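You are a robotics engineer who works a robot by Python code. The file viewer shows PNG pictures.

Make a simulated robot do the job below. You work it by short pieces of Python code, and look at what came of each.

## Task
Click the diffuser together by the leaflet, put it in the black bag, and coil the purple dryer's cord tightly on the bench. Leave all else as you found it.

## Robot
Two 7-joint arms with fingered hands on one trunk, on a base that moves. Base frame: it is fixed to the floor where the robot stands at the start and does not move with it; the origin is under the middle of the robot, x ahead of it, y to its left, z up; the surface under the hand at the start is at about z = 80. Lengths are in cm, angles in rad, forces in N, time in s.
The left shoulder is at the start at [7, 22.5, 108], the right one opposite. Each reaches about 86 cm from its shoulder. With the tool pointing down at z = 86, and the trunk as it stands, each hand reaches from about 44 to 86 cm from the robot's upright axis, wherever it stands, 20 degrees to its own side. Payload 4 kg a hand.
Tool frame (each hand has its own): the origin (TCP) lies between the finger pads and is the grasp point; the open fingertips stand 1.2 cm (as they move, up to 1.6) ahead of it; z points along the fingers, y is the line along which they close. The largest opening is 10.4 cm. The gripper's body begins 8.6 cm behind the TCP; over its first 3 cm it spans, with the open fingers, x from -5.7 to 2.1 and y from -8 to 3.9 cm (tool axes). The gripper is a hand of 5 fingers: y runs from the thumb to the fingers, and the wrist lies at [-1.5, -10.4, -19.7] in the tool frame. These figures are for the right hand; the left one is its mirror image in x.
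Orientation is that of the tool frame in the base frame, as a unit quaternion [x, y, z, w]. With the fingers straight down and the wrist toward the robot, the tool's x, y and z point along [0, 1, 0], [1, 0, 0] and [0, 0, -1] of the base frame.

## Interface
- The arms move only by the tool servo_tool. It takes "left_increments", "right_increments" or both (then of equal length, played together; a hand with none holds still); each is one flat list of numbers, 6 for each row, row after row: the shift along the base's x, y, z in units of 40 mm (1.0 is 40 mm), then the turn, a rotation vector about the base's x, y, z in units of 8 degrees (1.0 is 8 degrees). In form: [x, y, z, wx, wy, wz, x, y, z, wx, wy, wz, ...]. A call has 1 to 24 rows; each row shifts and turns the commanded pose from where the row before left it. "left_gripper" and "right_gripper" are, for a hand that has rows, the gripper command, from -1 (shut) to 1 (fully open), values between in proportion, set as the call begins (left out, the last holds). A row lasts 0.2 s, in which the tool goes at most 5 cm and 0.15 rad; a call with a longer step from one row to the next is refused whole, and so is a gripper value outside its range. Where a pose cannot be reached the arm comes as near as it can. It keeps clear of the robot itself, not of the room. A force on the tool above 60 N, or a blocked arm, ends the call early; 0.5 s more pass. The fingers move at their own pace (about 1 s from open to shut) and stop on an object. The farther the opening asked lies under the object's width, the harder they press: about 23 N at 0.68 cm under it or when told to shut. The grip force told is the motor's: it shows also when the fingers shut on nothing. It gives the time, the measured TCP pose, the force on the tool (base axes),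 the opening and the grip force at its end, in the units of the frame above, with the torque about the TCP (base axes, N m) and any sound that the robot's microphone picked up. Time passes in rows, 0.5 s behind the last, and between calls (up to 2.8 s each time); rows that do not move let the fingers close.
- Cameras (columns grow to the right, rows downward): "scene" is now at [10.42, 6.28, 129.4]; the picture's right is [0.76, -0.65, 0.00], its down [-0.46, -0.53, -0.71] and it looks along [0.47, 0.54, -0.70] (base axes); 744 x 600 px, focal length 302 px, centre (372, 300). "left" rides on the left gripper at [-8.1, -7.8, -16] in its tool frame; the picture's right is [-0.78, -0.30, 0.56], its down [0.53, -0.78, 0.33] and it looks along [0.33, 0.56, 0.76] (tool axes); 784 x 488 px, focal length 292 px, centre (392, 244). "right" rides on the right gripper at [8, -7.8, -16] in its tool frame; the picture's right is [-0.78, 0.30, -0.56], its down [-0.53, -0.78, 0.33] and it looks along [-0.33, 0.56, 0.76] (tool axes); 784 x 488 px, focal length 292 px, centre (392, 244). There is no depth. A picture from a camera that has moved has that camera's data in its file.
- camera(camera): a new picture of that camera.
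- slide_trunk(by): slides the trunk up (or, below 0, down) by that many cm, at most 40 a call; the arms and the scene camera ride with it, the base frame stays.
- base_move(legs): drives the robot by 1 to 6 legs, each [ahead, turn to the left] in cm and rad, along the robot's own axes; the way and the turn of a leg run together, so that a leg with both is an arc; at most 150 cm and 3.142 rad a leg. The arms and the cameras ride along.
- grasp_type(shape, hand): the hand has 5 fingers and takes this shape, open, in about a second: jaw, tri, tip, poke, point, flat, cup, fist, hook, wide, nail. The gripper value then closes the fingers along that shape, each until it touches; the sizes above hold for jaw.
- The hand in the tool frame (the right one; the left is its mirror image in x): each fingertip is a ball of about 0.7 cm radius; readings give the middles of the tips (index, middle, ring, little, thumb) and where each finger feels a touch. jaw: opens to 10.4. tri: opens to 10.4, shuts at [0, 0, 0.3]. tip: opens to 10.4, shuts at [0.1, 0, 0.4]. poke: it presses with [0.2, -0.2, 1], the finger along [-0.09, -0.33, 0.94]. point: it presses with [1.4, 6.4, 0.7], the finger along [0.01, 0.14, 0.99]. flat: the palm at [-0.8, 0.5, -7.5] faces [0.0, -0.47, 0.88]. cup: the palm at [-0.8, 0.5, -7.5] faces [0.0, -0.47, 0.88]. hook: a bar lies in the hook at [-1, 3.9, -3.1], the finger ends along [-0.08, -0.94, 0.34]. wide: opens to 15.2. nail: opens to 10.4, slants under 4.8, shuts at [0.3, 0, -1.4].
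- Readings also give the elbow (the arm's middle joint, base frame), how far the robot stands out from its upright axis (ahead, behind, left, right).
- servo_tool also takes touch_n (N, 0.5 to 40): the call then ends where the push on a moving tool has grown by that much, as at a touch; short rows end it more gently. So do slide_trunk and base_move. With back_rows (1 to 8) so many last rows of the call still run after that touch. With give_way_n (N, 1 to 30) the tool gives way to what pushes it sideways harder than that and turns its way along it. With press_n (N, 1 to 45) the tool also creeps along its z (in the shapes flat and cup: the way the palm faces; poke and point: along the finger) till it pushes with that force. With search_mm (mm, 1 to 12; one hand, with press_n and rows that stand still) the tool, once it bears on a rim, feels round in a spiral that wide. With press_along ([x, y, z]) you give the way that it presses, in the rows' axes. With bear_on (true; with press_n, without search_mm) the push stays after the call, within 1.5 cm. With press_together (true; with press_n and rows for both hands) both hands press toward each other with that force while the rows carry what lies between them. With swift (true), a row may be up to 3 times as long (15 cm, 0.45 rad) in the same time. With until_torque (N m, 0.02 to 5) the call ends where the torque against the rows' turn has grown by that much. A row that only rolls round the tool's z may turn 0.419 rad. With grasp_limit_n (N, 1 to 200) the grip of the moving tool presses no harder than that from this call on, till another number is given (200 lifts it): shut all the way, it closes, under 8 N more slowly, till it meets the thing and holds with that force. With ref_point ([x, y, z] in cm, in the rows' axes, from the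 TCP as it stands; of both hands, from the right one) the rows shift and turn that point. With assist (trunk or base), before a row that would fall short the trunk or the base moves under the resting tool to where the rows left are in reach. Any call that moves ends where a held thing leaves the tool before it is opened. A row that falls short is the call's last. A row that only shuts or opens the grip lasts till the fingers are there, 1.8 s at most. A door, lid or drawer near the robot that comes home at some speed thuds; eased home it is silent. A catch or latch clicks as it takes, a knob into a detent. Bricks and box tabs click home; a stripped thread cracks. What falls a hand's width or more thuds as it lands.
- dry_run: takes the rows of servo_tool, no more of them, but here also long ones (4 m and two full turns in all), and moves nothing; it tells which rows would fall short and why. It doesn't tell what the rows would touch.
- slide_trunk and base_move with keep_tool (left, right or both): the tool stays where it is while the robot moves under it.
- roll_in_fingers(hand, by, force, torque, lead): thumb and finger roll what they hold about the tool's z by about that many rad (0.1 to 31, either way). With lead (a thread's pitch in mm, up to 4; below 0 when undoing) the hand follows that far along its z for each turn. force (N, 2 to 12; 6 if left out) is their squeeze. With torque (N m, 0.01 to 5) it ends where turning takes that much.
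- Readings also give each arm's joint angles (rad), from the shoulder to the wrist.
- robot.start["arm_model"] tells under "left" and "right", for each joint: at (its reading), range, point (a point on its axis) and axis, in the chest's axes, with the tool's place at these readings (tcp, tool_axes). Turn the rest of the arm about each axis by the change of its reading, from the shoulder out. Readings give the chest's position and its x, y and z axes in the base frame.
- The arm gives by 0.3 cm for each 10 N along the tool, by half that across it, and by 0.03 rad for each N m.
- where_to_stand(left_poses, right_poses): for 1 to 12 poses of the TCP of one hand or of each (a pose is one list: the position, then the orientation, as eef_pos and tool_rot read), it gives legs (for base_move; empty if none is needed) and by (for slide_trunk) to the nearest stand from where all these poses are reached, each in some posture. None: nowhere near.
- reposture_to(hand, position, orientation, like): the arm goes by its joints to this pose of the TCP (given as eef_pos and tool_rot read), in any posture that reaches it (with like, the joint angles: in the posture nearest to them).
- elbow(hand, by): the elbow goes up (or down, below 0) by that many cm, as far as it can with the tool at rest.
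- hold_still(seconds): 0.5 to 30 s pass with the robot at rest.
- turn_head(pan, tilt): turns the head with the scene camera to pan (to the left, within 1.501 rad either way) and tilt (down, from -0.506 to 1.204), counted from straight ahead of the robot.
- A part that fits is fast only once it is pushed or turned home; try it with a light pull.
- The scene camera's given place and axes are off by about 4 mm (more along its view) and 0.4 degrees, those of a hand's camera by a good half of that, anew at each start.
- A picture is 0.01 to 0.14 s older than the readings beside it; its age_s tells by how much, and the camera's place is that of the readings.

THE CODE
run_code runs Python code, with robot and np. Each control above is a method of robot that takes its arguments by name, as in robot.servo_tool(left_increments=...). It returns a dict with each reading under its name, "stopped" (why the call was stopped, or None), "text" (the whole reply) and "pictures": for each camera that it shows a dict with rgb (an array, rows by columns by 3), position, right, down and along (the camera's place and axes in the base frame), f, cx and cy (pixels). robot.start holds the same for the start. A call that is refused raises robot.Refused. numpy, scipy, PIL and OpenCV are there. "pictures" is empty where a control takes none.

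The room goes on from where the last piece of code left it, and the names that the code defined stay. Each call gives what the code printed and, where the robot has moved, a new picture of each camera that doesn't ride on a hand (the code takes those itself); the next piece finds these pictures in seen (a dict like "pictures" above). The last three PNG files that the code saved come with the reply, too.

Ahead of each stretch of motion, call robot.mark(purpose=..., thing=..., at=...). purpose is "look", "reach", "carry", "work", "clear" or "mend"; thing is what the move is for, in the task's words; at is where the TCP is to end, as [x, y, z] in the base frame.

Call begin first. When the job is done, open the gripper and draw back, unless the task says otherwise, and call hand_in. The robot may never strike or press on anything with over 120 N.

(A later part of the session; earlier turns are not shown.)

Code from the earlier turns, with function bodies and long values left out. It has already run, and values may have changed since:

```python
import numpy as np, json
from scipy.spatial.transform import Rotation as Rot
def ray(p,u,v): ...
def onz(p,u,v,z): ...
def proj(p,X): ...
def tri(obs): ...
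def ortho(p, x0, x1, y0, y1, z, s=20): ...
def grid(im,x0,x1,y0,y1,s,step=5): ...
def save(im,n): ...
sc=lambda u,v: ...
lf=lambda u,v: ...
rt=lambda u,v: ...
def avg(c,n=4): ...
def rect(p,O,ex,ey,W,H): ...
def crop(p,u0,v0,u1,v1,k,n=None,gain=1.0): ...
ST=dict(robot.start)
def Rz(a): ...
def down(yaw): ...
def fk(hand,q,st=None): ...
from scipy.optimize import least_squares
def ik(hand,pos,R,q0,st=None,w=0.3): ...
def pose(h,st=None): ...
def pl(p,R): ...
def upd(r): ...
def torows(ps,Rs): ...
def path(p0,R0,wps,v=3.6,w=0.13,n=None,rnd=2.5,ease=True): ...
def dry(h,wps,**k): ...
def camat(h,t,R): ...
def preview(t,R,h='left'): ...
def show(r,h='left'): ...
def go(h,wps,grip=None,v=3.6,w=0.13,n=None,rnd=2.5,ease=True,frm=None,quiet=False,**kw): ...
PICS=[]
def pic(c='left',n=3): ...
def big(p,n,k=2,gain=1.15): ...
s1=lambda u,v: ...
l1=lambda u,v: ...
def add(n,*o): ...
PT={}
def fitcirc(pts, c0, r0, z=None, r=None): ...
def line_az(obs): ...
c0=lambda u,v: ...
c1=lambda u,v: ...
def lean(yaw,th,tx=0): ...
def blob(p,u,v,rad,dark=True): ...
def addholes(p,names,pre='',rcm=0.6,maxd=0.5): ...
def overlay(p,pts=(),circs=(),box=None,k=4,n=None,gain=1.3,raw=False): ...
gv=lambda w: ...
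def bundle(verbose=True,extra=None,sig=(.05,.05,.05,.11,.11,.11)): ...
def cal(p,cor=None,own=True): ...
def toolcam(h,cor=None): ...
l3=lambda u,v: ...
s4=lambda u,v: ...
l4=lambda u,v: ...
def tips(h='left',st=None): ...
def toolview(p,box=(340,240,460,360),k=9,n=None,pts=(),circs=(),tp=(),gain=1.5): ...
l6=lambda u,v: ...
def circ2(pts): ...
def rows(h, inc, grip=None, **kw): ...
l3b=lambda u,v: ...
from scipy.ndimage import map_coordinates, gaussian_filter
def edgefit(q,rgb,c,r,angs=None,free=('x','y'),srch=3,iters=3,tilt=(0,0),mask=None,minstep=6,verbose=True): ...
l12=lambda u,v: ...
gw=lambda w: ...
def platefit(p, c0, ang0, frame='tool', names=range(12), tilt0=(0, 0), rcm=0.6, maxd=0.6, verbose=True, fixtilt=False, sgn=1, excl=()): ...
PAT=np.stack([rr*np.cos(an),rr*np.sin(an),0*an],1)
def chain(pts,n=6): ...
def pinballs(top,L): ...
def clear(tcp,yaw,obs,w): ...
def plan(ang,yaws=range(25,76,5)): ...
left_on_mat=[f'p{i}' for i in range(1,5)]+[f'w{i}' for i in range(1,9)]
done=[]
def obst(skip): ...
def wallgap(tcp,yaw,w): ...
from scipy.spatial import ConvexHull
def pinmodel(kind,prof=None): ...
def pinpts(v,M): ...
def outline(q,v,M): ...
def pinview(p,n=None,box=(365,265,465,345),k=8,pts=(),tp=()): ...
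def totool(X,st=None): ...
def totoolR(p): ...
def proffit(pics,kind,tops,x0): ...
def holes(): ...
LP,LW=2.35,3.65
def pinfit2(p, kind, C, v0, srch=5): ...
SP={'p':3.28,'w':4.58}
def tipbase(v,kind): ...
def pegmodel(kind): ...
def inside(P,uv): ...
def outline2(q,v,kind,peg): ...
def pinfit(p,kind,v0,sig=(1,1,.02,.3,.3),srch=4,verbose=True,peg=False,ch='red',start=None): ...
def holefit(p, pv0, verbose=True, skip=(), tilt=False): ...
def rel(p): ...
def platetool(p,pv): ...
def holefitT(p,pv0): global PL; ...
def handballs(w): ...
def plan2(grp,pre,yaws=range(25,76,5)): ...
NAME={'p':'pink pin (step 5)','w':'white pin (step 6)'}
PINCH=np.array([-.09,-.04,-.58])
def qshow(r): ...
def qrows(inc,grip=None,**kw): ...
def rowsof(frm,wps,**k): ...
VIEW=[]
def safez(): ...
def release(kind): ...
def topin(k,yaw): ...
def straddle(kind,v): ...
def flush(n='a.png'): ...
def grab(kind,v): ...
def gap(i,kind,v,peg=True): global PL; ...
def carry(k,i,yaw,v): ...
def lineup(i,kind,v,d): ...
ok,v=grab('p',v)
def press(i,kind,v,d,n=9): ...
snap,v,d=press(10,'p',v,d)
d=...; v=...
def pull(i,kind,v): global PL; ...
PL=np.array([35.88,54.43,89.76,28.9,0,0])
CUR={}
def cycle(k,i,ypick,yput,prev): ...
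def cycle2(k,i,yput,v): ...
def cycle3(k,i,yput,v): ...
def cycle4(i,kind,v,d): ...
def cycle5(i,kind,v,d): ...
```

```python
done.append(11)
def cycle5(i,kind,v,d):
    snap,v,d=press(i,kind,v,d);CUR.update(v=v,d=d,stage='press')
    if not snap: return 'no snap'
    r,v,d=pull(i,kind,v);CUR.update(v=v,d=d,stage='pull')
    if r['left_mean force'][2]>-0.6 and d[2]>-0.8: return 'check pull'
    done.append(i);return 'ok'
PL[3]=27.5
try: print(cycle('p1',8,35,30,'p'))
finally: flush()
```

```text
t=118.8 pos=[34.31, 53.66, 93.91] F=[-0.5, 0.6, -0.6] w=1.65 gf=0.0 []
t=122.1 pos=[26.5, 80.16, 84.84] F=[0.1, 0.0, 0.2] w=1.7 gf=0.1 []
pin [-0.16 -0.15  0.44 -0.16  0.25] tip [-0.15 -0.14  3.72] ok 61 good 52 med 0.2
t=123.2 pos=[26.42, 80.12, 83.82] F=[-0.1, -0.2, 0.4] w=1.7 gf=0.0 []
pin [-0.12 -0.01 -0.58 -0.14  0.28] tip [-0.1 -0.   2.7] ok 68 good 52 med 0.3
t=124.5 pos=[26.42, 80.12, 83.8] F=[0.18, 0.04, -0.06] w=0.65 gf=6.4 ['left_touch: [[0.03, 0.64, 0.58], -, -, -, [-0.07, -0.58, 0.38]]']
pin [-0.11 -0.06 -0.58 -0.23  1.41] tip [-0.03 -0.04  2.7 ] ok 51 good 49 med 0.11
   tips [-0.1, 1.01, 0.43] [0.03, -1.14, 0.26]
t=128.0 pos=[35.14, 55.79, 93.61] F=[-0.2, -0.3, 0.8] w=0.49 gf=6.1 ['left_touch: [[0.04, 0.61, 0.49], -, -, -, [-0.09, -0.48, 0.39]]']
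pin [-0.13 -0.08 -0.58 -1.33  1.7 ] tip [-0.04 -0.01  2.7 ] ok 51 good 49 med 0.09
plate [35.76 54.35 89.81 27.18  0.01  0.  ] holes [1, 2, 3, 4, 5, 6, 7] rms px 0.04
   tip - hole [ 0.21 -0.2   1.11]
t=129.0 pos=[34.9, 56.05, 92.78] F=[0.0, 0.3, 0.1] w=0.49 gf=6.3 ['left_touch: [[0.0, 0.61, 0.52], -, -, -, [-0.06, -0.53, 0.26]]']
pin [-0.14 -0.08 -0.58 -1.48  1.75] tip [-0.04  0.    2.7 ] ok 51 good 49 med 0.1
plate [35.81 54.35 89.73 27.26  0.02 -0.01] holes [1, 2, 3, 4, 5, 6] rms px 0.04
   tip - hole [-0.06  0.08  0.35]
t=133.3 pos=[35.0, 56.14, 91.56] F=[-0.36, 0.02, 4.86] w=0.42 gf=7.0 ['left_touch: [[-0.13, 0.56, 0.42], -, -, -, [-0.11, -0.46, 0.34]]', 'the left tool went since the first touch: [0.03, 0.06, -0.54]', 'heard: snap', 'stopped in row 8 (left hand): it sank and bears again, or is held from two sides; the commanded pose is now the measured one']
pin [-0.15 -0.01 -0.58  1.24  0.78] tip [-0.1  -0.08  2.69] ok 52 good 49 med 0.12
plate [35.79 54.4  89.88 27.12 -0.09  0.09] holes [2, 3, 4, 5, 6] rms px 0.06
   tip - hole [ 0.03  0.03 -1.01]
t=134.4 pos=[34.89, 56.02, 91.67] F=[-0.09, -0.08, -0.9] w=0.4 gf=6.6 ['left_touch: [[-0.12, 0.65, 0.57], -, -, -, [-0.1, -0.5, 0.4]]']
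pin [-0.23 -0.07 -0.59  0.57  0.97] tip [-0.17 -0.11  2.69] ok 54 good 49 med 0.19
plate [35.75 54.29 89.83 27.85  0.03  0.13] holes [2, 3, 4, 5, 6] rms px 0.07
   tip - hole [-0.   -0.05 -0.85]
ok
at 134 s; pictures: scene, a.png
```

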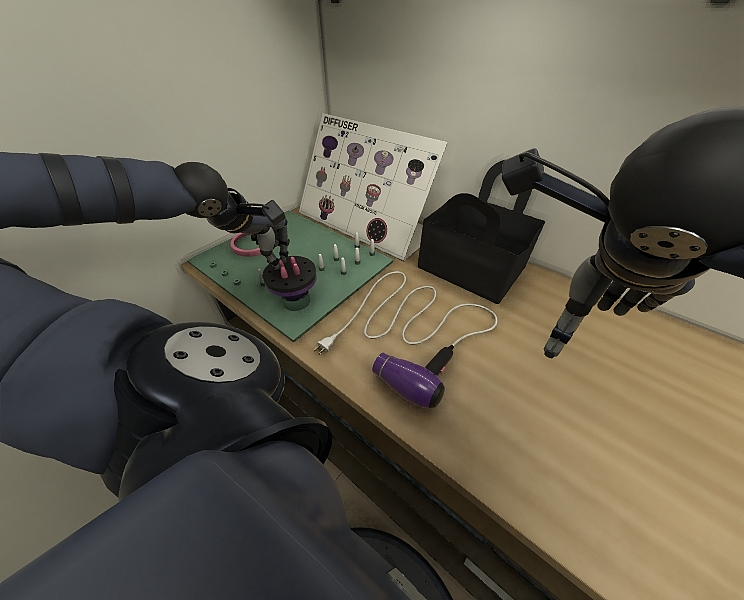

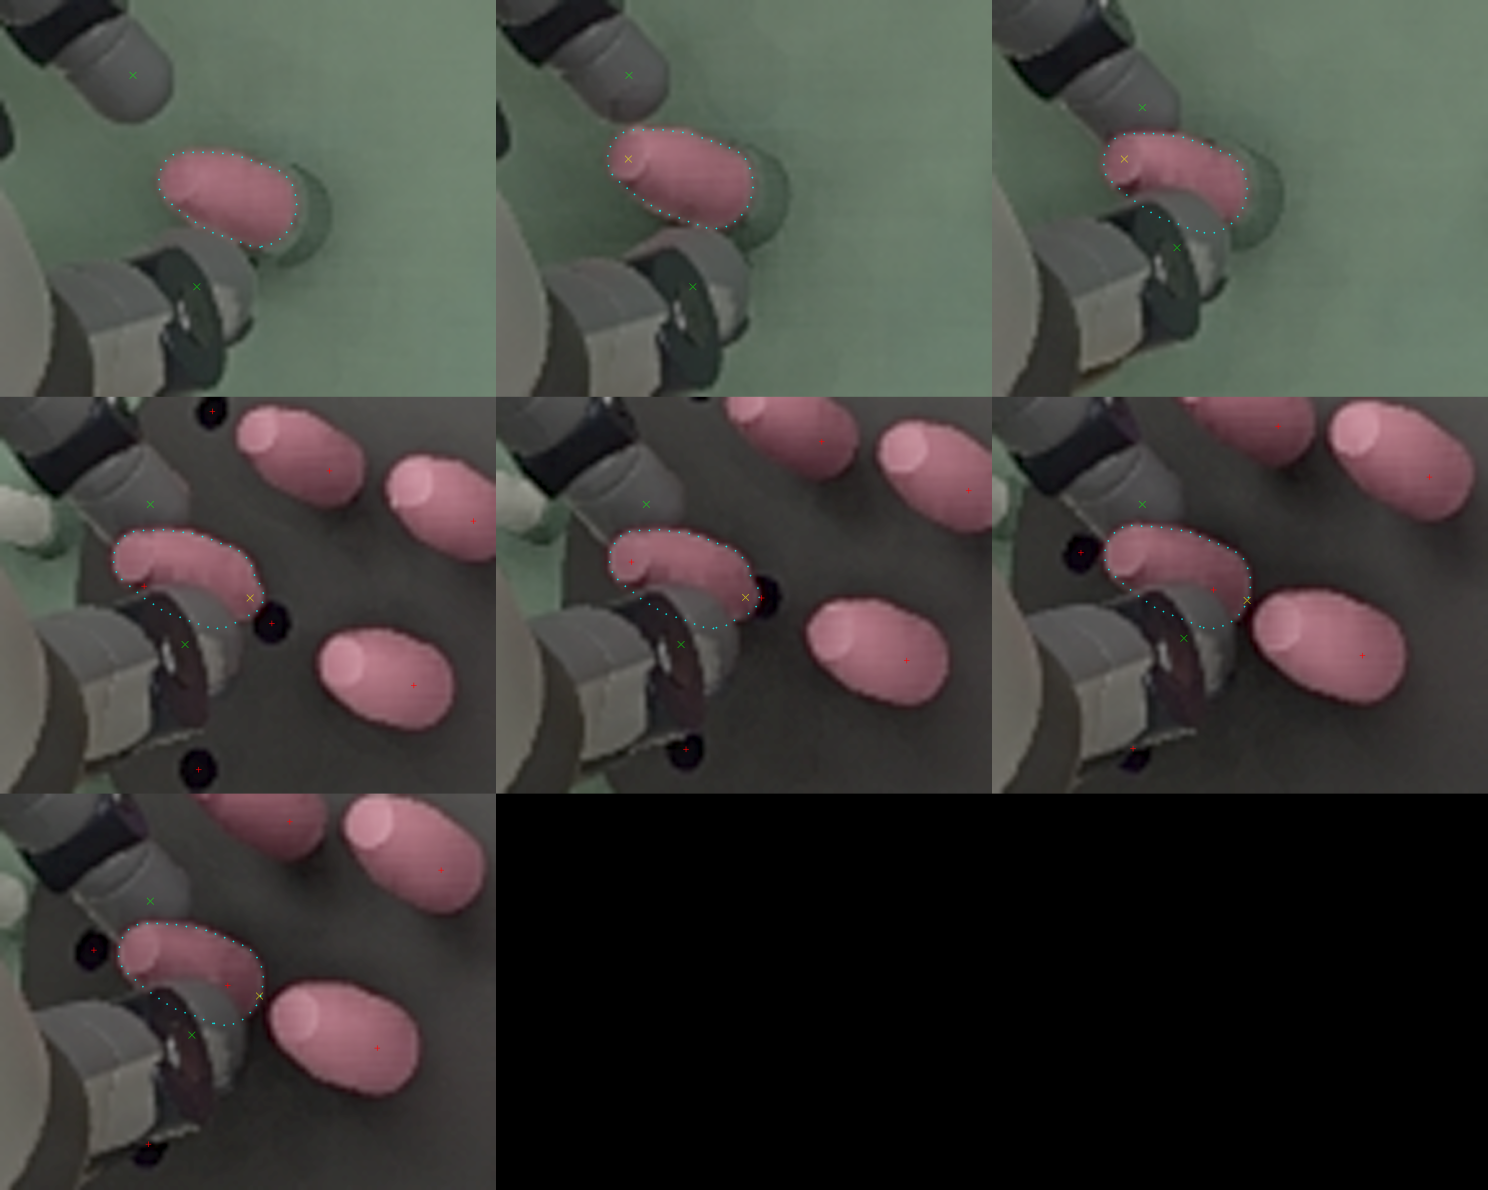

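```python
holefit_old=holefit
def holefit(p,pv0,verbose=True,skip=(),tilt=True,useholes=True,pins=None):
    q=rel(p);v=np.array(pv0,float);g=p['rgb'].astype(float)@[.3,.59,.11];img=gaussian_filter(g,.45)
    pins=list(skip) if pins is None else pins
    W=lambda w,M:w[:3]+Rot.from_rotvec(np.radians([w[4],w[5],0])).apply(Rz(w[3]).apply(M))
    a=np.linspace(0,2*np.pi,24,endpoint=False);cc=np.stack([np.cos(a),np.sin(a),0*a],1)
    mods={}
    for i in pins:
        kind='p' if i>=8 else 'w';M=pinmodel(kind);mods[i]=PAT[i]+M*[1,1,-1]+[0,0,HTOP[kind]]
    # the hand hides these places
    tcam=toolcam('left');hb=handballs(0.6);hu=proj(tcam,hb[:,:3]);hr=hb[:,3]*292/((hb[:,:3]-tcam['position'])@tcam['along'])+1.5
    hp=np.array([[-.1,-.05,z] for z in np.arange(-.4,4.1,.4)]);hu=np.vstack([hu,proj(tcam,hp)]);hr=np.r_[hr,[10.5]*len(hp)]
    srch=6.
    for it in range(6):
        Xs=W(v,PAT);uv=proj(q,Xs);s=q['f']/((Xs-q['position'])@q['along']);idx=[];ob=[]
        for i in range(12):
            if i in skip or not useholes: continue
            b=blob(p,*uv[i],.55*s[i])
            if b is None or np.hypot(*(np.array(b)-uv[i]))>(.6 if it<2 else .15)*s[i]: continue
            d=np.array(b)-uv[i]-.5
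            o=proj(q,Xs[i]+.45*cc)+d;n=proj(q,Xs[i]+.19*cc)+d
            go_=map_coordinates(g,[o[:,1],o[:,0]],order=1);gi=map_coordinates(g,[n[:,1],n[:,0]],order=1);m=np.median(go_)
            if go_.min()<.72*m or go_.max()>1.3*m or np.median(gi)>.45*m or gi.max()>.6*m: continue
            idx.append(i);ob.append(b)
        ob=np.array(ob).reshape(-1,2);MM=[np.zeros((0,3))];NN=[np.zeros((0,2))]
        for i,M in mods.items():
            u=proj(q,W(v,M));h=ConvexHull(u).vertices;P=u[h];Q=np.roll(P,-1,0);L=np.linalg.norm(Q-P,axis=1);c=np.r_[0,np.cumsum(L)]
            ss=np.arange(0,c[-1],2.0);j=np.searchsorted(c,ss,side='right')-1;f_=((ss-c[j])/L[j])[:,None]
            MM.append(M[h[j]]*(1-f_)+M[np.roll(h,-1)[j]]*f_);tg=(Q-P)[j]/L[j][:,None];NN.append(np.stack([tg[:,1],-tg[:,0]],1))
        MM=np.vstack(MM);NN=np.vstack(NN);ok=np.zeros(0,bool);E=np.zeros((0,2))
        if len(MM):
            u=proj(q,W(v,MM));sx=np.arange(-srch,srch+.01,.1);S=u[:,None]+sx[None,:,None]*NN[:,None]-.5
            gr=-np.gradient(map_coordinates(img,[S[...,1],S[...,0]],order=3,mode='nearest'),.1,axis=1);j=gr.argmax(1);E=u+sx[j][:,None]*NN
            ok=(j>0)&(j<len(sx)-1)&(gr.max(1)>8)&((np.linalg.norm(E[:,None]-hu[None],axis=2)-hr).min(1)>0)
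        def f(w):
            e=((proj(q,W(w,MM))-E)*NN).sum(1)[ok]/max(.6,srch/2) if ok.any() else []
            hh=(proj(q,W(w,PAT)[idx])-ob).ravel()/.15 if idx else []
            return np.r_[hh,e,(w[2]-pv0[2])/.1,(w[3]-pv0[3])/3,w[4:]/1.0,(w[:2]-pv0[:2])/1.0]
        sol=least_squares(f,v,loss='cauchy' if it>1 else 'soft_l1',f_scale=1.5);v=sol.x;srch=max(1.6,srch*.6)
    if verbose: print('plate',v,'holes',idx,'pin edge pts',int(ok.sum()),'med',np.median(np.abs(sol.fun[2*len(idx):-6])).round(2) if ok.any() else '')
    return v,W(v,PAT)
HTOP={'p':2.28,'w':3.58}
LP_=[p for p in PICS if p['cam']=='left']
for p in LP_[-4:-2]:
    holefit_old(p,PL,skip=(9,10,11),tilt=True)
    holefit(p,PL,skip=(9,10,11))
    for h in (2.2,2.3,2.4):
        HTOP['p']=h;holefit(p,PL,skip=(9,10,11),useholes=False)
    HTOP['p']=2.28
print(plan2(tuple(range(8)),(8,9,10,11),range(25,71,5)))
for k in left_on_mat:
    print(k,[(y,round(clear(PT[k]-[0,0,.58],y,obst(k),1.8),1)) for y in range(20,71,10)])
```

```text
plate [35.76 54.35 89.81 27.18  0.02  0.01] holes [1, 2, 3, 4, 5, 6, 7] rms px 0.04
plate [35.76 54.34 89.83 27.2  -0.07  0.17] holes [1, 2, 3, 4, 5, 6, 7] pin edge pts 104 med 0.25
plate [35.76 54.31 89.98 27.12  0.08  0.2 ] holes [] pin edge pts 104 med 0.26
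plate [35.75 54.31 89.89 27.14  0.17  0.26] holes [] pin edge pts 104 med 0.25
plate [35.75 54.3  89.81 27.08  0.23  0.06] holes [] pin edge pts 105 med 0.25
plate [35.81 54.35 89.73 27.26  0.05 -0.  ] holes [1, 2, 3, 4, 5, 6] rms px 0.04
plate [35.81 54.34 89.76 27.3   0.19  0.31] holes [1, 2, 3, 4, 5, 6] pin edge pts 95 med 0.25
plate [35.82 54.33 89.87 27.01  0.26  0.32] holes [] pin edge pts 95 med 0.24
plate [35.81 54.31 89.8  27.06  0.28  0.32] holes [] pin edge pts 95 med 0.24
plate [35.8  54.3  89.74 27.06  0.33  0.31] holes [] pin edge pts 95 med 0.25
(0.5, 5.332540192304188, ((5, 25, 0.54), (4, 30, 0.76), (1, 25, 0.68), (3, 70, 0.53), (2, 35, 0.58), (0, 35, 0.78), (7, 65, 0.73), (6, 30, 0.73)))
w1 [(20, 1.9), (30, 1.9), (40, 2.0), (50, 1.7), (60, 1.1), (70, 0.5)]
w2 [(20, 1.4), (30, 1.4), (40, 1.5), (50, 1.8), (60, 2.0), (70, 1.7)]
w3 [(20, 1.2), (30, 1.2), (40, 1.4), (50, 1.7), (60, 2.2), (70, 2.8)]
w4 [(20, 1.3), (30, 1.5), (40, 1.9), (50, 2.1), (60, 1.9), (70, 1.8)]
w5 [(20, 1.7), (30, 1.9), (40, 2.2), (50, 2.6), (60, 2.5), (70, 2.4)]
w6 [(20, 1.3), (30, 1.5), (40, 1.9), (50, 2.3), (60, 2.8), (70, 3.2)]
w7 [(20, 3.4), (30, 3.0), (40, 2.7), (50, 2.7), (60, 2.2), (70, 1.8)]
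w8 [(20, 1.4), (30, 1.7), (40, 2.1), (50, 2.6), (60, 2.5), (70, 2.2)]
at 134 s; pictures: none, as the robot has not moved
```

```python
HTOP={'p':2.38,'w':3.68}
release('p')
p,v=topin('w1',35)
if p['good']>50 and np.hypot(*(v[:2]-PINCH[:2]))<.5:
    p,v=straddle('w',v)
flush()
```

```text
t=135.7 pos=[34.97, 56.06, 94.1] F=[-0.8, 1.1, 0.0] w=1.58 gf=0.0 []
t=137.7 pos=[33.04, 64.96, 85.88] F=[0.4, 0.4, -1.1] w=1.59 gf=0.1 []
pin [-0.16 -0.26  0.14 -0.14  0.29] tip [-0.13 -0.25  4.72] ok 74 good 70 med 0.15
t=138.4 pos=[32.83, 64.79, 85.18] F=[-0.2, -0.5, -0.2] w=1.59 gf=0.1 []
pin [-0.13 -0.01 -0.56 -0.17  0.25] tip [-0.11 -0.    4.02] ok 77 good 74 med 0.19
at 138 s; pictures: scene, a.png
```

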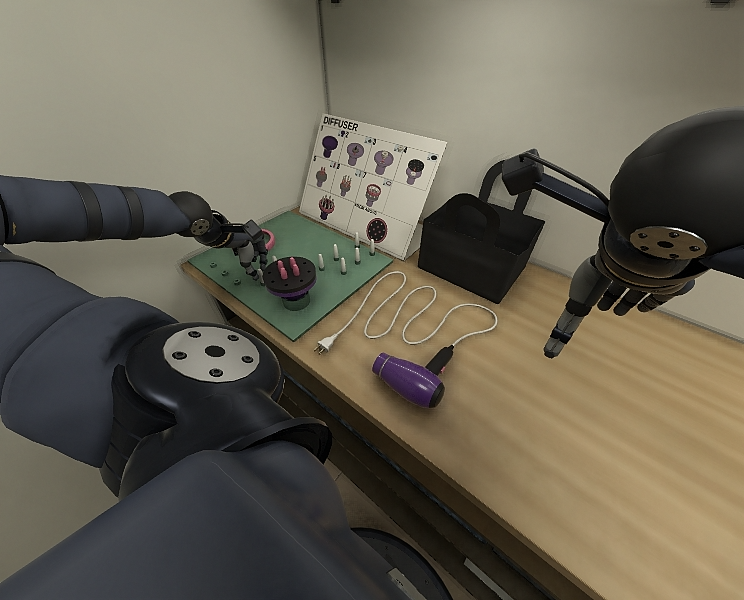

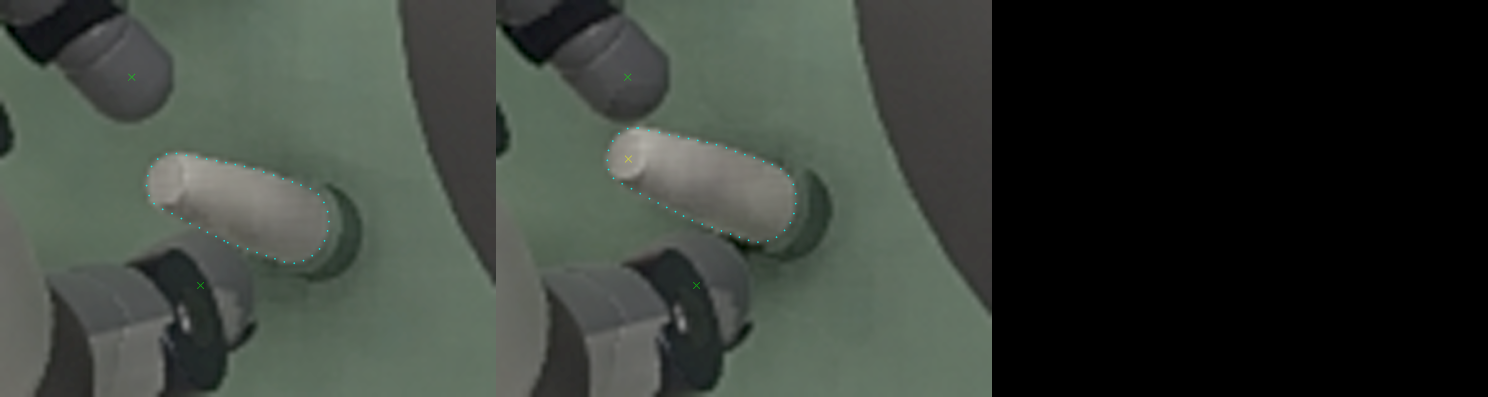

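```python
ok,v=grab('w',v)
if ok:
    p,v,d=carry('w1',5,27,v)
    if p is not None and np.hypot(*d[:2])<.6 and np.hypot(v[3],v[4])<6: p,v,d=lineup(5,'w',v,d)
print(ST['left_joint angles'])
flush()
```

```text
t=140.1 pos=[32.92, 64.68, 85.32] F=[0.11, 0.11, 0.23] w=0.5 gf=5.6 ['left_touch: [[-0.02, 0.41, 0.48], -, -, -, [-0.17, -0.52, 0.38]]']
pin [-0.17 -0.1  -0.56 -0.58  2.19] tip [ 0.   -0.06  4.02] ok 68 good 63 med 0.1
   tips [-0.14, 0.89, 0.41] [0.03, -1.03, 0.29]
t=143.0 pos=[32.95, 51.42, 94.78] F=[-0.2, -0.6, 0.3] w=0.42 gf=5.8 ['left_touch: [[0.04, 0.34, 0.51], -, -, -, [-0.14, -0.53, 0.28]]']
pin [-0.13 -0.12 -0.56 -0.56 -0.03] tip [-0.13 -0.07  4.02] ok 71 good 69 med 0.2
plate [35.84 54.43 89.71 28.88  0.16 -0.04] holes [2, 3, 4] pin edge pts 56 med 0.38
   tip - hole [-0.35  0.04  1.06]
t=143.8 pos=[33.34, 51.35, 94.1] F=[-0.3, 0.6, -0.4] w=0.42 gf=5.9 ['left_touch: [[-0.05, 0.37, 0.45], -, -, -, [-0.03, -0.44, 0.25]]']
pin [-0.13 -0.12 -0.57 -0.52 -0.04] tip [-0.13 -0.08  4.01] ok 71 good 68 med 0.12
plate [35.87 54.35 89.75 28.69  0.13  0.09] holes [2, 3, 4] pin edge pts 45 med 0.5
   tip - hole [0.02 0.04 0.35]
[1.21, 2.389, -1.21, 2.367, 1.471, -0.904, 0.621]
at 144 s; pictures: scene, a.png
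```

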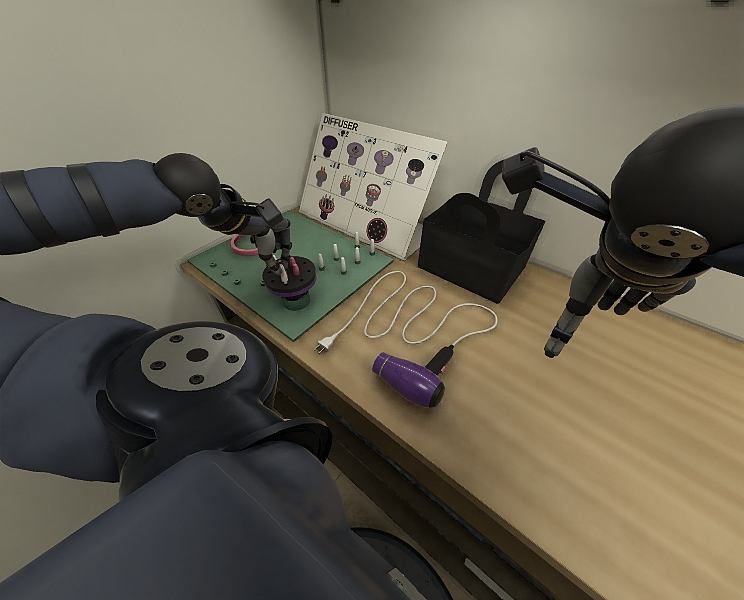

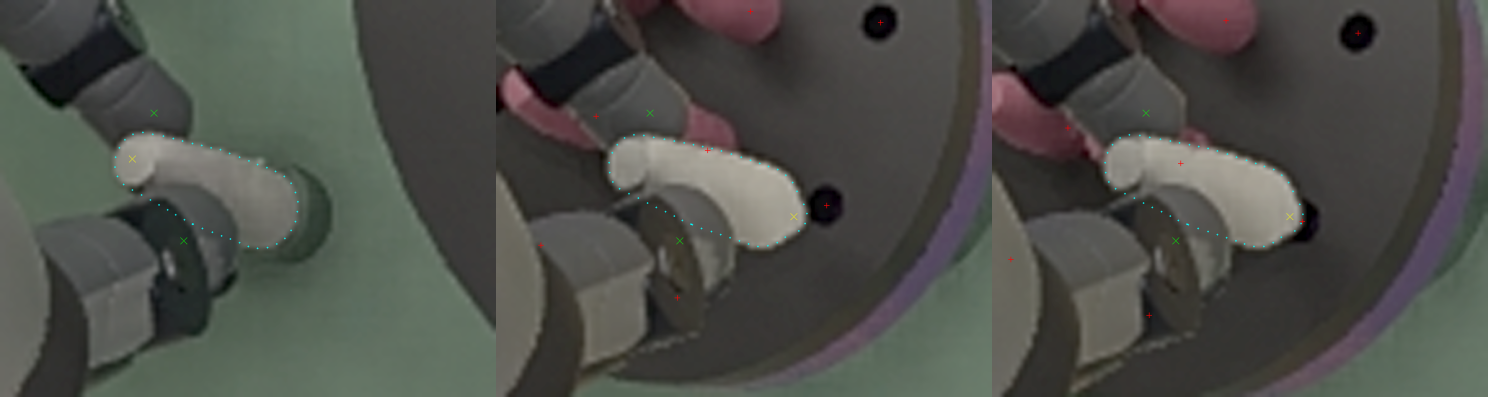

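```python
try: print(cycle5(5,'w',v,d))
finally: flush()
```

```text
t=151.2 pos=[33.21, 51.25, 92.78] F=[-0.33, -0.14, 4.73] w=0.58 gf=7.2 ['left_touch: [[-0.15, 0.4, 0.26], -, -, -, [-0.08, -0.59, 0.27]]', 'the left tool went since the first touch: [-0.05, -0.23, -0.58]', 'heard: snap', 'stopped in row 8 (left hand): it sank and bears again, or is held from two sides; the commanded pose is now the measured one']
pin [-0.08 -0.03 -0.58  2.63 -0.87] tip [-0.15 -0.24  4.  ] ok 75 good 72 med 0.12
plate [35.72 54.21 89.85 27.43  1.9  -1.84] holes [2, 3, 4] pin edge pts 37 med 0.49
   tip - hole [-0.02 -0.05 -0.88]
t=152.3 pos=[33.26, 51.34, 93.02] F=[0.36, 0.37, -1.27] w=0.53 gf=6.7 ['left_touch: [[-0.08, 0.56, 0.45], -, -, -, [-0.07, -0.49, 0.31]]']
pin [-0.13 -0.08 -0.58  0.07 -0.53] tip [-0.17 -0.08  4.  ] ok 69 good 68 med 0.11
plate [35.86 54.44 89.83 28.63 -0.26 -0.59] holes [2, 3, 4] pin edge pts 37 med 0.49
   tip - hole [-0.03 -0.1  -0.79]
ok
at 152 s; pictures: scene, a.png
```

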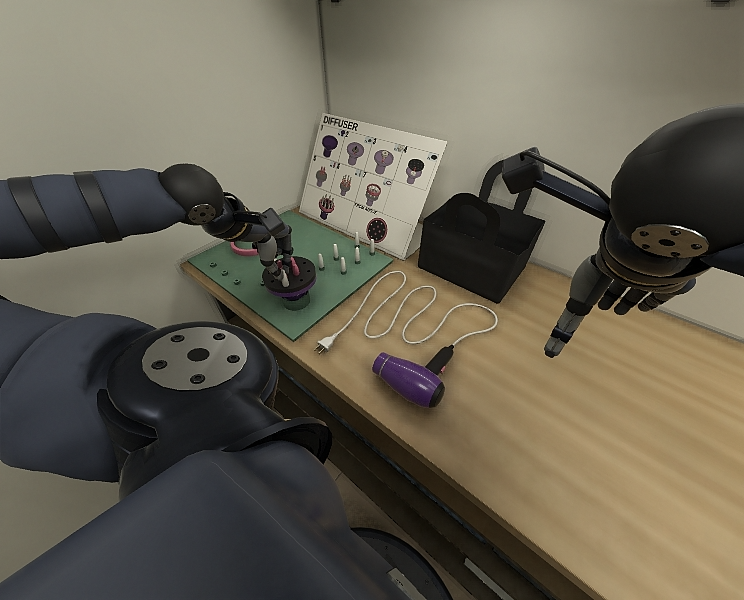

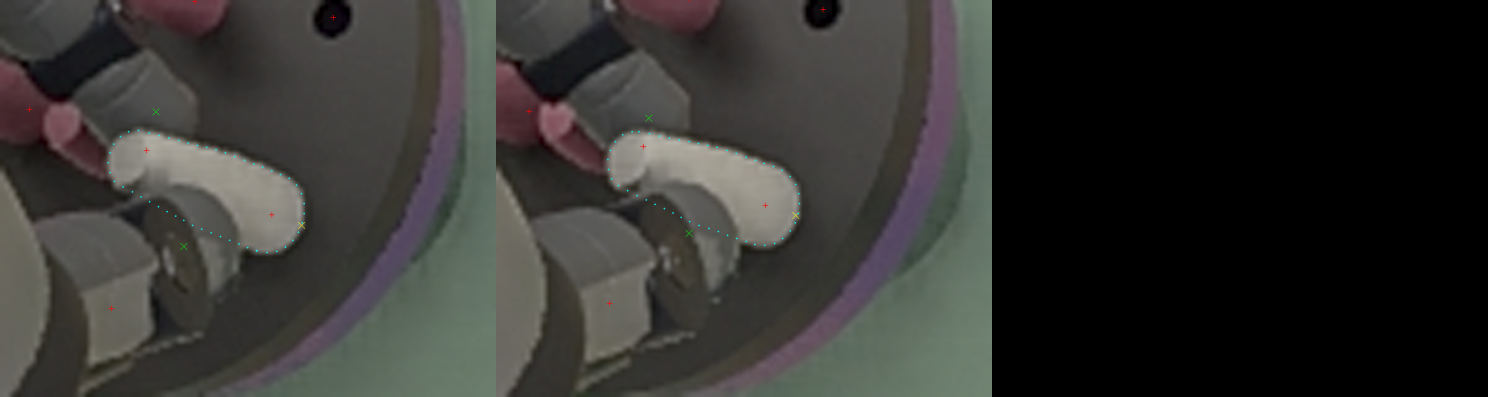

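```python
def press(i,kind,v,d,n=9):
    global PL
    keep=PL.copy()
    r=qrows([[0,0,0]]*8,grip=-1,press_n=n,search_mm=2,grasp_limit_n=7)
    snap='snap' in r['text']
    p,v,d=gap(i,kind,v,peg=False);PL=keep
    return snap,v,d
PL=np.array([35.86,54.39,89.76,28.6,0,0])
try: print(cycle('w2',4,45,30,'w'))
finally: flush()
```

```text
t=153.6 pos=[33.16, 51.18, 95.12] F=[0.3, 0.0, 0.4] w=1.76 gf=0.0 []
t=156.3 pos=[38.06, 67.31, 86.29] F=[-0.1, -1.0, -0.6] w=1.77 gf=0.0 []
pin [-0.08 -0.14  0.54  0.11  0.34] tip [-0.06 -0.15  5.12] ok 75 good 71 med 0.1
t=157.1 pos=[37.99, 67.41, 85.11] F=[0.3, -0.3, 0.3] w=1.77 gf=0.1 []
pin [-0.11 -0.11 -0.64  0.01  0.36] tip [-0.08 -0.11  3.94] ok 81 good 80 med 0.11
t=158.8 pos=[37.95, 67.42, 85.11] F=[0.16, 0.14, 0.21] w=0.39 gf=6.1 ['left_touch: [[-0.14, 0.41, 0.47], -, -, -, [-0.05, -0.52, 0.32]]']
pin [-0.13 -0.11 -0.64  0.74 -0.14] tip [-0.14 -0.17  3.94] ok 70 good 68 med 0.1
   tips [-0.08, 0.92, 0.38] [-0.05, -1.01, 0.26]
t=162.3 pos=[36.44, 50.3, 94.7] F=[-0.5, -1.0, 0.1] w=0.27 gf=5.9 ['left_touch: [[-0.15, 0.49, 0.47], -, -, -, [-0.12, -0.54, 0.48]]']
pin [-0.21 -0.09 -0.64  2.39 -0.43] tip [-0.24 -0.28  3.93] ok 75 good 71 med 0.11
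plate [35.91 54.26 89.7  28.84  1.47 -0.07] holes [3, 6] pin edge pts 37 med 0.35
   tip - hole [-0.07 -0.24  1.17]
t=163.3 pos=[36.46, 50.57, 93.89] F=[-0.3, -0.6, 0.4] w=0.27 gf=5.9 ['left_touch: [[-0.23, 0.43, 0.49], -, -, -, [-0.07, -0.6, 0.36]]']
pin [-0.22 -0.11 -0.65  2.17 -0.33] tip [-0.24 -0.28  3.93] ok 74 good 72 med 0.11
plate [35.86 54.25 89.81 28.73  1.17 -0.09] holes [3, 6] pin edge pts 34 med 0.25
   tip - hole [0.01 0.05 0.24]
t=170.1 pos=[36.34, 50.49, 92.78] F=[0.05, 0.0, 4.87] w=0.57 gf=6.9 ['left_touch: [[-0.13, 0.34, 0.47], -, -, -, [0.06, -0.52, 0.26]]', 'the left tool went since the first touch: [-0.02, -0.1, -0.49]', 'heard: snap', 'stopped in row 8 (left hand): it sank and bears again, or is held from two sides; the commanded pose is now the measured one']
pin [-0.08 -0.06 -0.65  3.13 -2.94] tip [-0.32 -0.31  3.91] ok 75 good 73 med 0.12
plate [35.88 54.25 89.83 27.39  2.26 -0.33] holes [3, 6] pin edge pts 25 med 0.25
   tip - hole [-0.01 -0.1  -0.8 ]
t=171.2 pos=[36.37, 50.59, 93.11] F=[0.1, 0.13, -1.2] w=0.53 gf=7.1 ['left_touch: [[-0.12, 0.31, 0.44], -, -, -, [-0.08, -0.51, 0.29]]']
pin [-0.15 -0.13 -0.66  1.47 -0.32] tip [-0.18 -0.25  3.92] ok 69 good 69 med 0.11
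plate [35.9  54.52 89.93 27.64  0.32 -0.41] holes [3, 6] pin edge pts 24 med 0.25
   tip - hole [-0.02 -0.12 -0.72]
ok
at 171 s; pictures: scene, a.png
```

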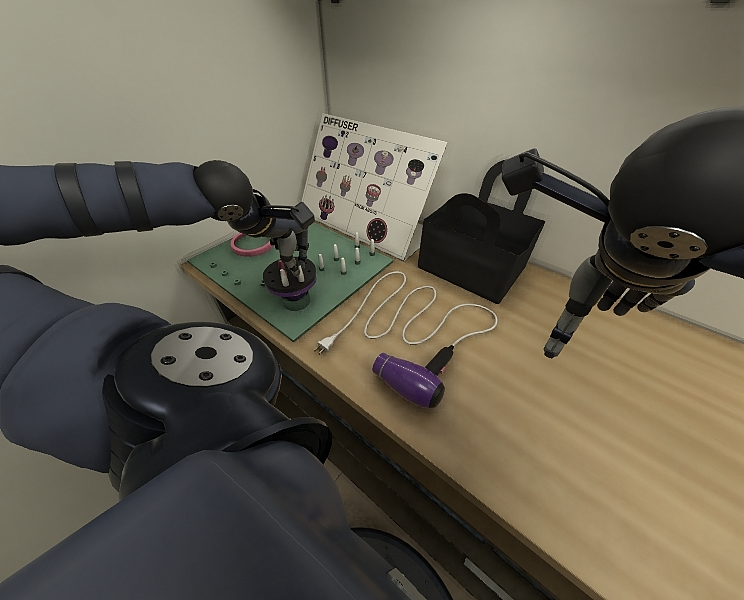

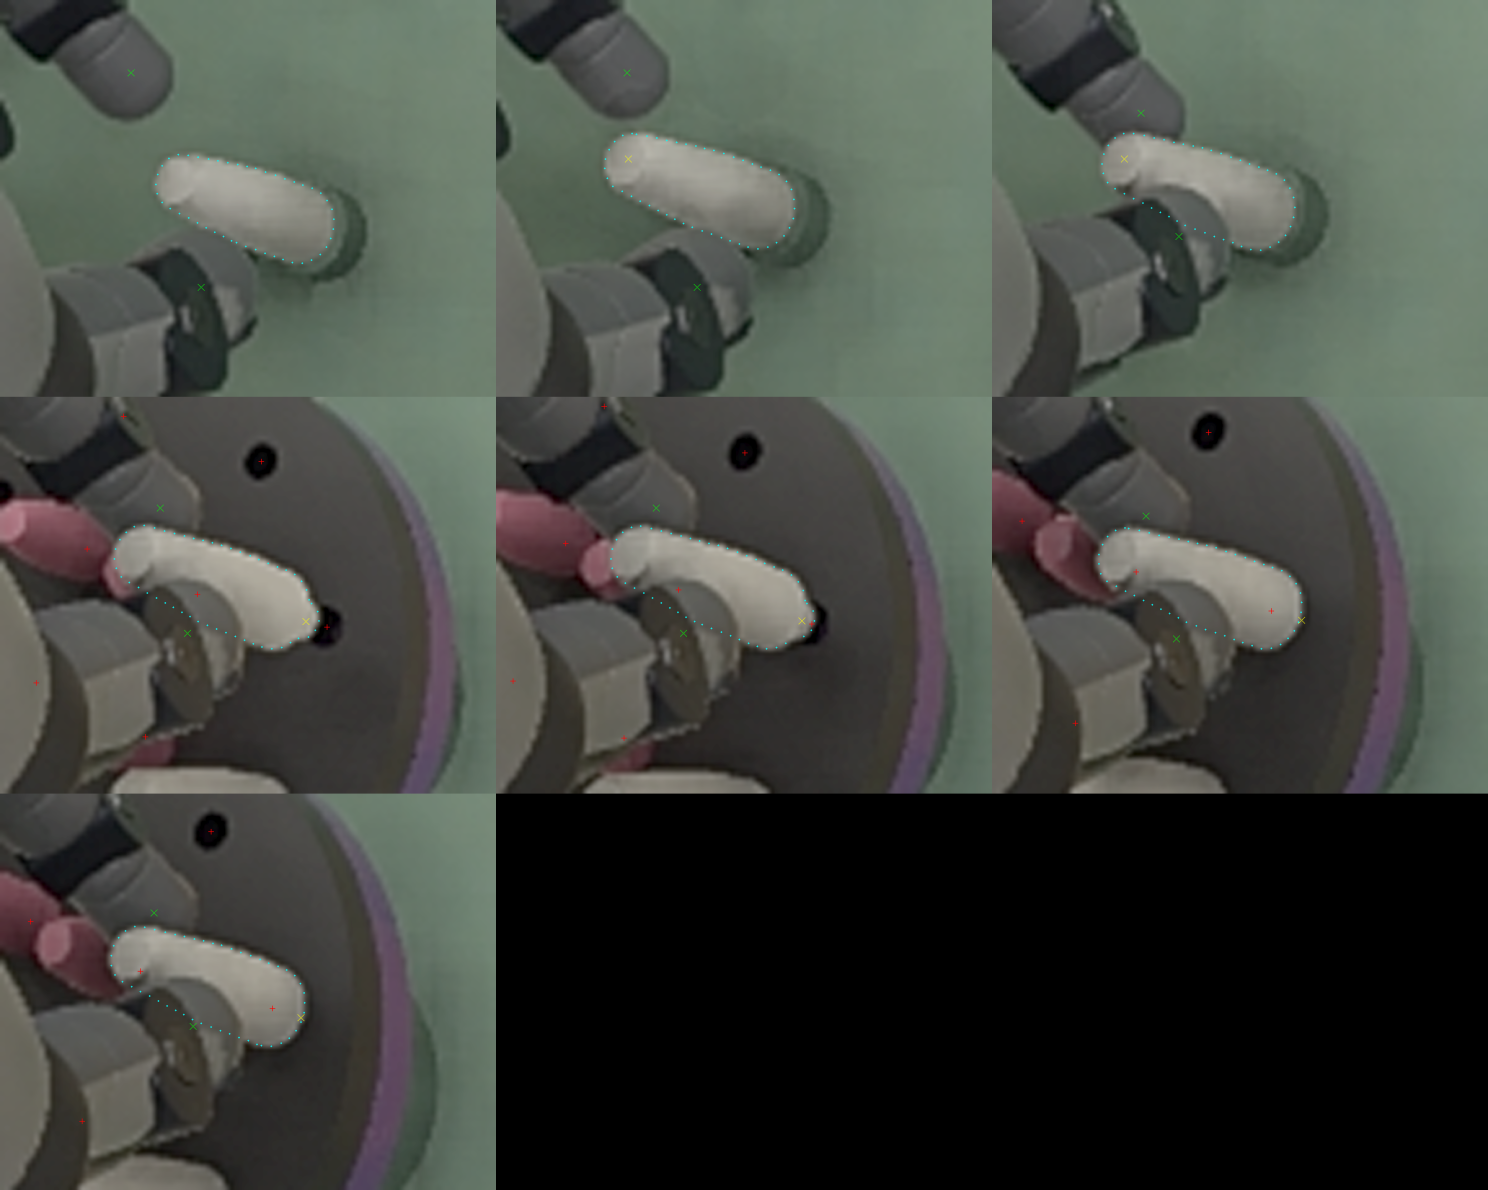

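```python
try: print(cycle('w3',1,55,25,'w'))
finally: flush()
```

```text
t=172.5 pos=[36.25, 50.48, 95.31] F=[-0.6, -0.3, -0.7] w=1.77 gf=0.1 []
t=175.2 pos=[46.91, 60.24, 86.34] F=[0.0, -0.4, -0.6] w=1.82 gf=0.1 []
pin [ 0.02 -0.    0.6   0.08 -0.14] tip [ 0.01 -0.01  5.18] ok 76 good 76 med 0.2
t=176.1 pos=[46.85, 60.38, 84.93] F=[0.0, 0.2, 0.0] w=1.82 gf=0.0 []
pin [-0.21 -0.15 -0.82  0.   -0.12] tip [-0.22 -0.15  3.76] ok 83 good 77 med 0.11
t=176.6 pos=[46.88, 60.32, 84.91] F=[-0.3, -0.5, 0.7] w=1.82 gf=0.0 []
pin [-0.16 -0.1  -0.82  0.01 -0.11] tip [-0.17 -0.1   3.76] ok 84 good 81 med 0.1
t=178.3 pos=[46.89, 60.31, 84.91] F=[0.24, 0.16, 0.13] w=0.73 gf=6.1 ['left_touch: [[-0.08, 0.4, 0.37], -, -, -, [-0.09, -0.49, 0.3]]']
pin [-0.11 -0.1  -0.82  0.51 -0.87] tip [-0.18 -0.14  3.76] ok 74 good 70 med 0.1
   tips [-0.14, 0.88, 0.31] [0.01, -1.01, 0.27]
t=181.2 pos=[38.51, 57.8, 94.42] F=[0.2, 0.8, 0.1] w=0.64 gf=6.0 ['left_touch: [[-0.13, 0.43, 0.37], -, -, -, [-0.18, -0.5, 0.25]]']
pin [-0.16 -0.12 -0.82 -0.15 -1.11] tip [-0.25 -0.11  3.76] ok 72 good 69 med 0.15
plate [35.91 54.38 89.68 27.67  0.13  0.48] holes [0, 2, 3, 6, 7] pin edge pts 231 med 0.25
   tip - hole [-0.03 -0.    1.  ]
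t=182.3 pos=[38.47, 57.58, 93.87] F=[-0.4, 0.0, 0.3] w=0.48 gf=6.2 ['left_touch: [[-0.17, 0.49, 0.38], -, -, -, [-0.08, -0.4, 0.4]]']
pin [-0.22  0.01 -0.83  4.82 -1.01] tip [-0.3  -0.38  3.74] ok 76 good 73 med 0.2
plate [35.88 54.24 89.7  27.66  0.1   0.49] holes [0, 2, 3, 6, 7] pin edge pts 240 med 0.37
   tip - hole [-0.26 -0.24  0.45]
t=182.9 pos=[38.7, 57.89, 93.95] F=[0.9, -0.2, -0.6] w=0.48 gf=6.3 ['left_touch: [[-0.14, 0.54, 0.46], -, -, -, [-0.1, -0.44, 0.44]]']
pin [-0.22  0.01 -0.83  5.02 -1.07] tip [-0.3  -0.39  3.73] ok 78 good 74 med 0.19
plate [35.83 54.26 89.84 27.66  0.19  0.3 ] holes [0, 2, 3, 6, 7] pin edge pts 237 med 0.25
   tip - hole [0.01 0.04 0.38]
t=186.6 pos=[38.75, 58.03, 92.65] F=[0.4, 0.44, 4.14] w=0.56 gf=6.9 ['left_touch: [[-0.08, 0.33, 0.44], -, -, -, [-0.02, -0.51, 0.23]]', 'the left tool went since the first touch: [-0.03, 0.15, -0.5]', 'heard: snap', 'stopped in row 8 (left hand): it sank and bears again, or is held from two sides; the commanded pose is now the measured one']
pin [-0.09 -0.07 -0.83  2.63 -3.5 ] tip [-0.37 -0.28  3.73] ok 71 good 68 med 0.11
plate [36.03 54.56 89.92 27.14 -1.79  1.36] holes [0, 2, 3, 6, 7] pin edge pts 261 med 0.38
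   tip - hole [-0.03 -0.11 -0.85]
t=187.7 pos=[38.74, 58.11, 93.01] F=[-0.07, -0.89, -1.37] w=0.55 gf=6.9 ['left_touch: [[-0.08, 0.36, 0.39], -, -, -, [-0.08, -0.52, 0.32]]']
pin [-0.13 -0.09 -0.83  4.1  -3.23] tip [-0.39 -0.42  3.73] ok 74 good 69 med 0.14
plate [35.9  54.59 90.19 26.86 -1.43  0.7 ] holes [0, 2, 3, 6, 7] pin edge pts 261 med 0.37
   tip - hole [-0.04 -0.11 -0.79]
ok
at 188 s; pictures: scene, a.png
```

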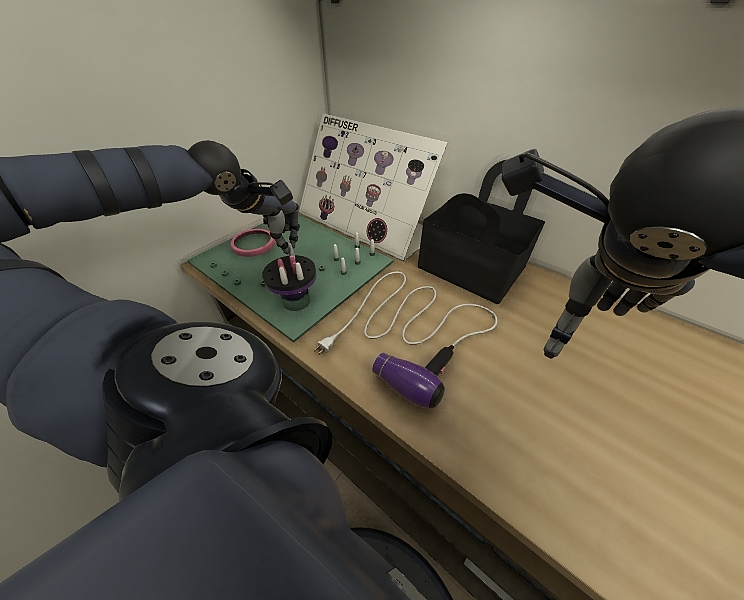

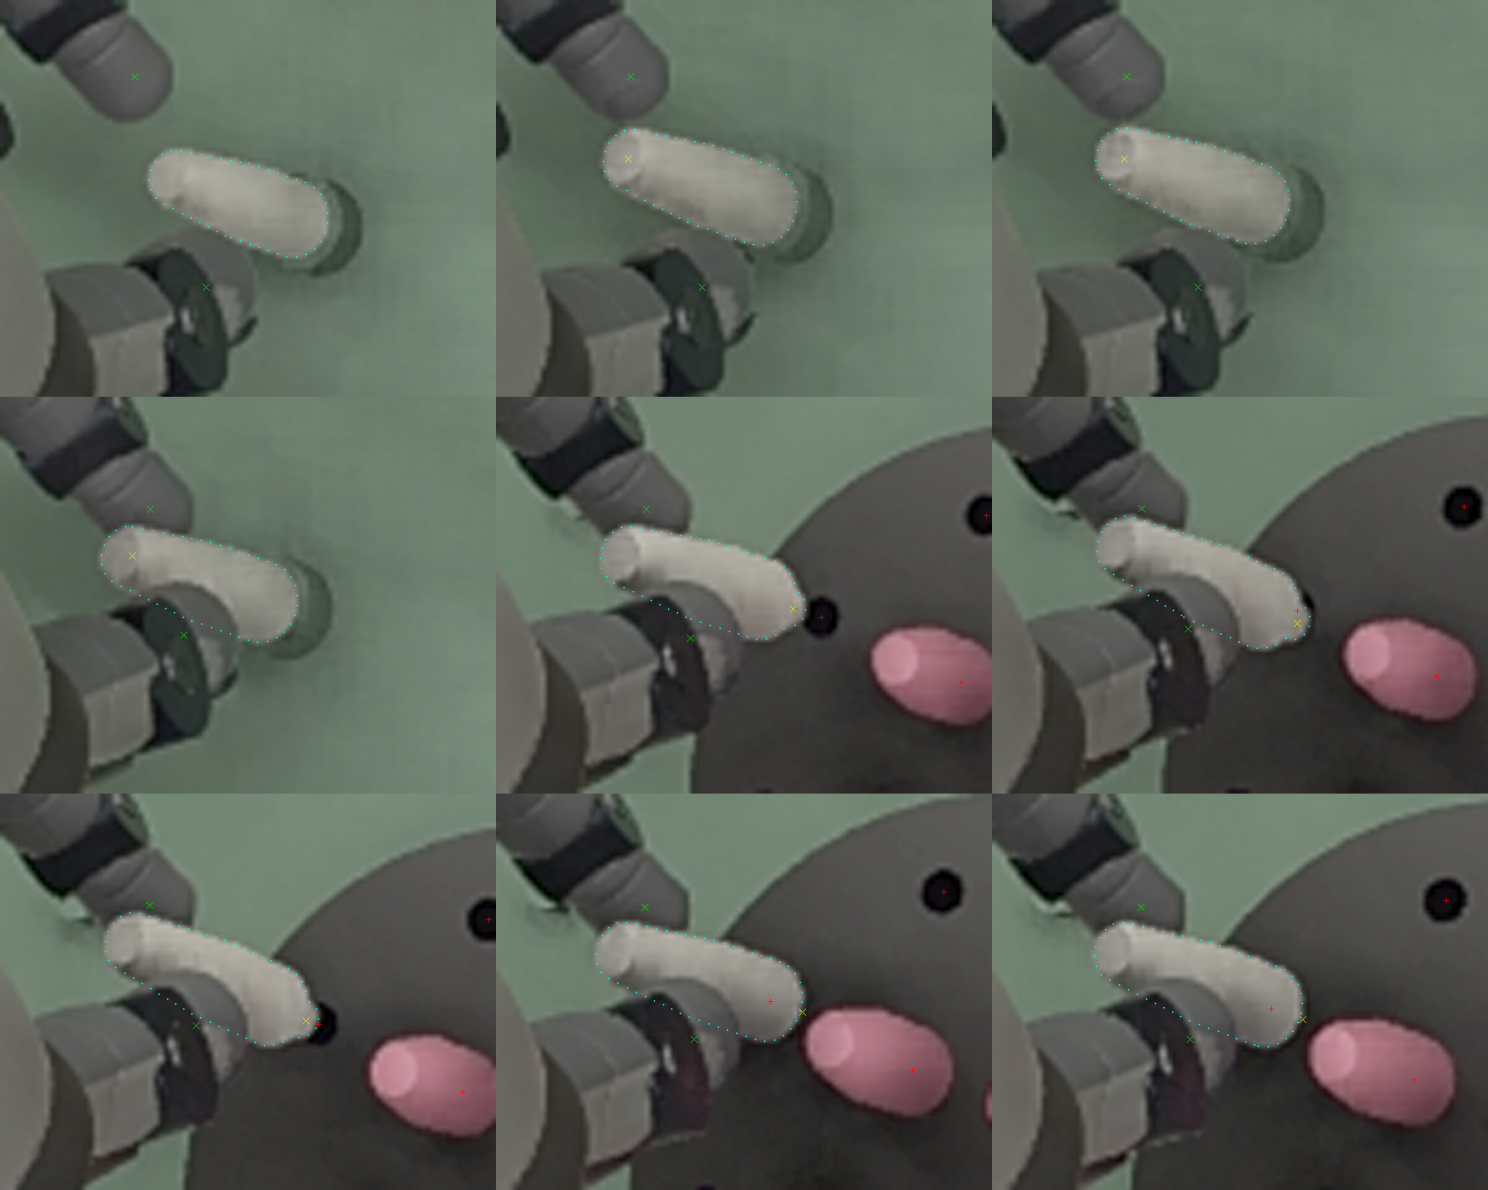

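```python
def straddle(kind,v):
    t,R=pose('left');d=R.apply(v[:3]-PINCH)
    qrows([d*[.6,.6,.45],d*[.4,.4,.4],d*[0,0,.15]])
    p=pic();x=totool(t+R.apply(v[:3]));x[2]=.4*x[2]+.6*PINCH[2]
    v=pinfit(p,kind,np.r_[x,totoolR(p)],sig=(1,1,.02,.15,.15));VIEW.append(pinview(p,tp=[PINCH]))
    return p,v
PL[3]=27.3
try: print(cycle('w5',3,55,70,'w'))
finally: flush()
```

```text
t=189.0 pos=[38.64, 58.13, 95.17] F=[0.7, -0.8, -0.8] w=1.7 gf=0.1 []
t=191.3 pos=[50.16, 55.43, 86.34] F=[-0.7, 0.8, 0.1] w=1.68 gf=0.0 []
pin [-0.21 -0.1   0.57  0.23  0.28] tip [-0.19 -0.12  5.15] ok 85 good 85 med 0.2
t=192.3 pos=[50.2, 55.38, 85.08] F=[1.4, 0.4, 0.2] w=1.68 gf=0.1 []
pin [-0.06 -0.02 -0.63  0.27  0.3 ] tip [-0.03 -0.04  3.95] ok 84 good 82 med 0.2
t=194.0 pos=[50.18, 55.37, 85.09] F=[0.17, 0.23, -0.01] w=0.37 gf=5.9 ['left_touch: [[-0.1, 0.43, 0.39], -, -, -, [-0.02, -0.38, 0.2]]']
pin [-0.06  0.03 -0.63  0.56 -0.34] tip [-0.09 -0.01  3.95] ok 72 good 67 med 0.19
   tips [-0.1, 0.66, 0.34] [0.04, -1.05, 0.33]
t=196.8 pos=[38.86, 51.47, 94.85] F=[0.9, 0.9, -0.1] w=0.34 gf=5.9 ['left_touch: [[-0.07, 0.56, 0.46], -, -, -, [-0.02, -0.34, 0.25]]']
pin [-0.08  0.05 -0.64  0.84 -0.34] tip [-0.11 -0.02  3.94] ok 74 good 70 med 0.21
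plate [35.91 54.33 89.79 26.8   0.7  -0.13] holes [0, 2] pin edge pts 38 med 0.24
   tip - hole [-0.09 -0.25  1.14]
t=197.7 pos=[39.06, 51.76, 93.99] F=[0.2, 0.0, -0.2] w=0.35 gf=6.0 ['left_touch: [[-0.14, 0.61, 0.41], -, -, -, [-0.14, -0.42, 0.28]]']
pin [-0.1   0.07 -0.65  1.23 -0.3 ] tip [-0.12 -0.03  3.93] ok 74 good 66 med 0.28
plate [35.93 54.37 89.77 26.68  1.51  0.09] holes [2] pin edge pts 33 med 0.23
   tip - hole [ 0.12 -0.01  0.36]
t=214.9 pos=[39.11, 51.89, 92.76] F=[0.25, 0.0, 5.71] w=0.35 gf=7.3 ['left_touch: [[-0.23, 0.41, 0.35], -, -, -, [-0.09, -0.49, 0.31]]', 'the left tool went since the first touch: [0.05, 0.11, -0.65]']
pin [ 0.03  0.08 -0.66  3.32 -4.81] tip [-0.35 -0.18  3.9 ] ok 78 good 69 med 0.21
plate [36.26 54.03 90.01 29.37 -0.76  2.09] holes [2] pin edge pts 32 med 0.27
   tip - hole [-0.1   0.11 -1.07]
no snap
at 215 s; pictures: scene, a.png
```

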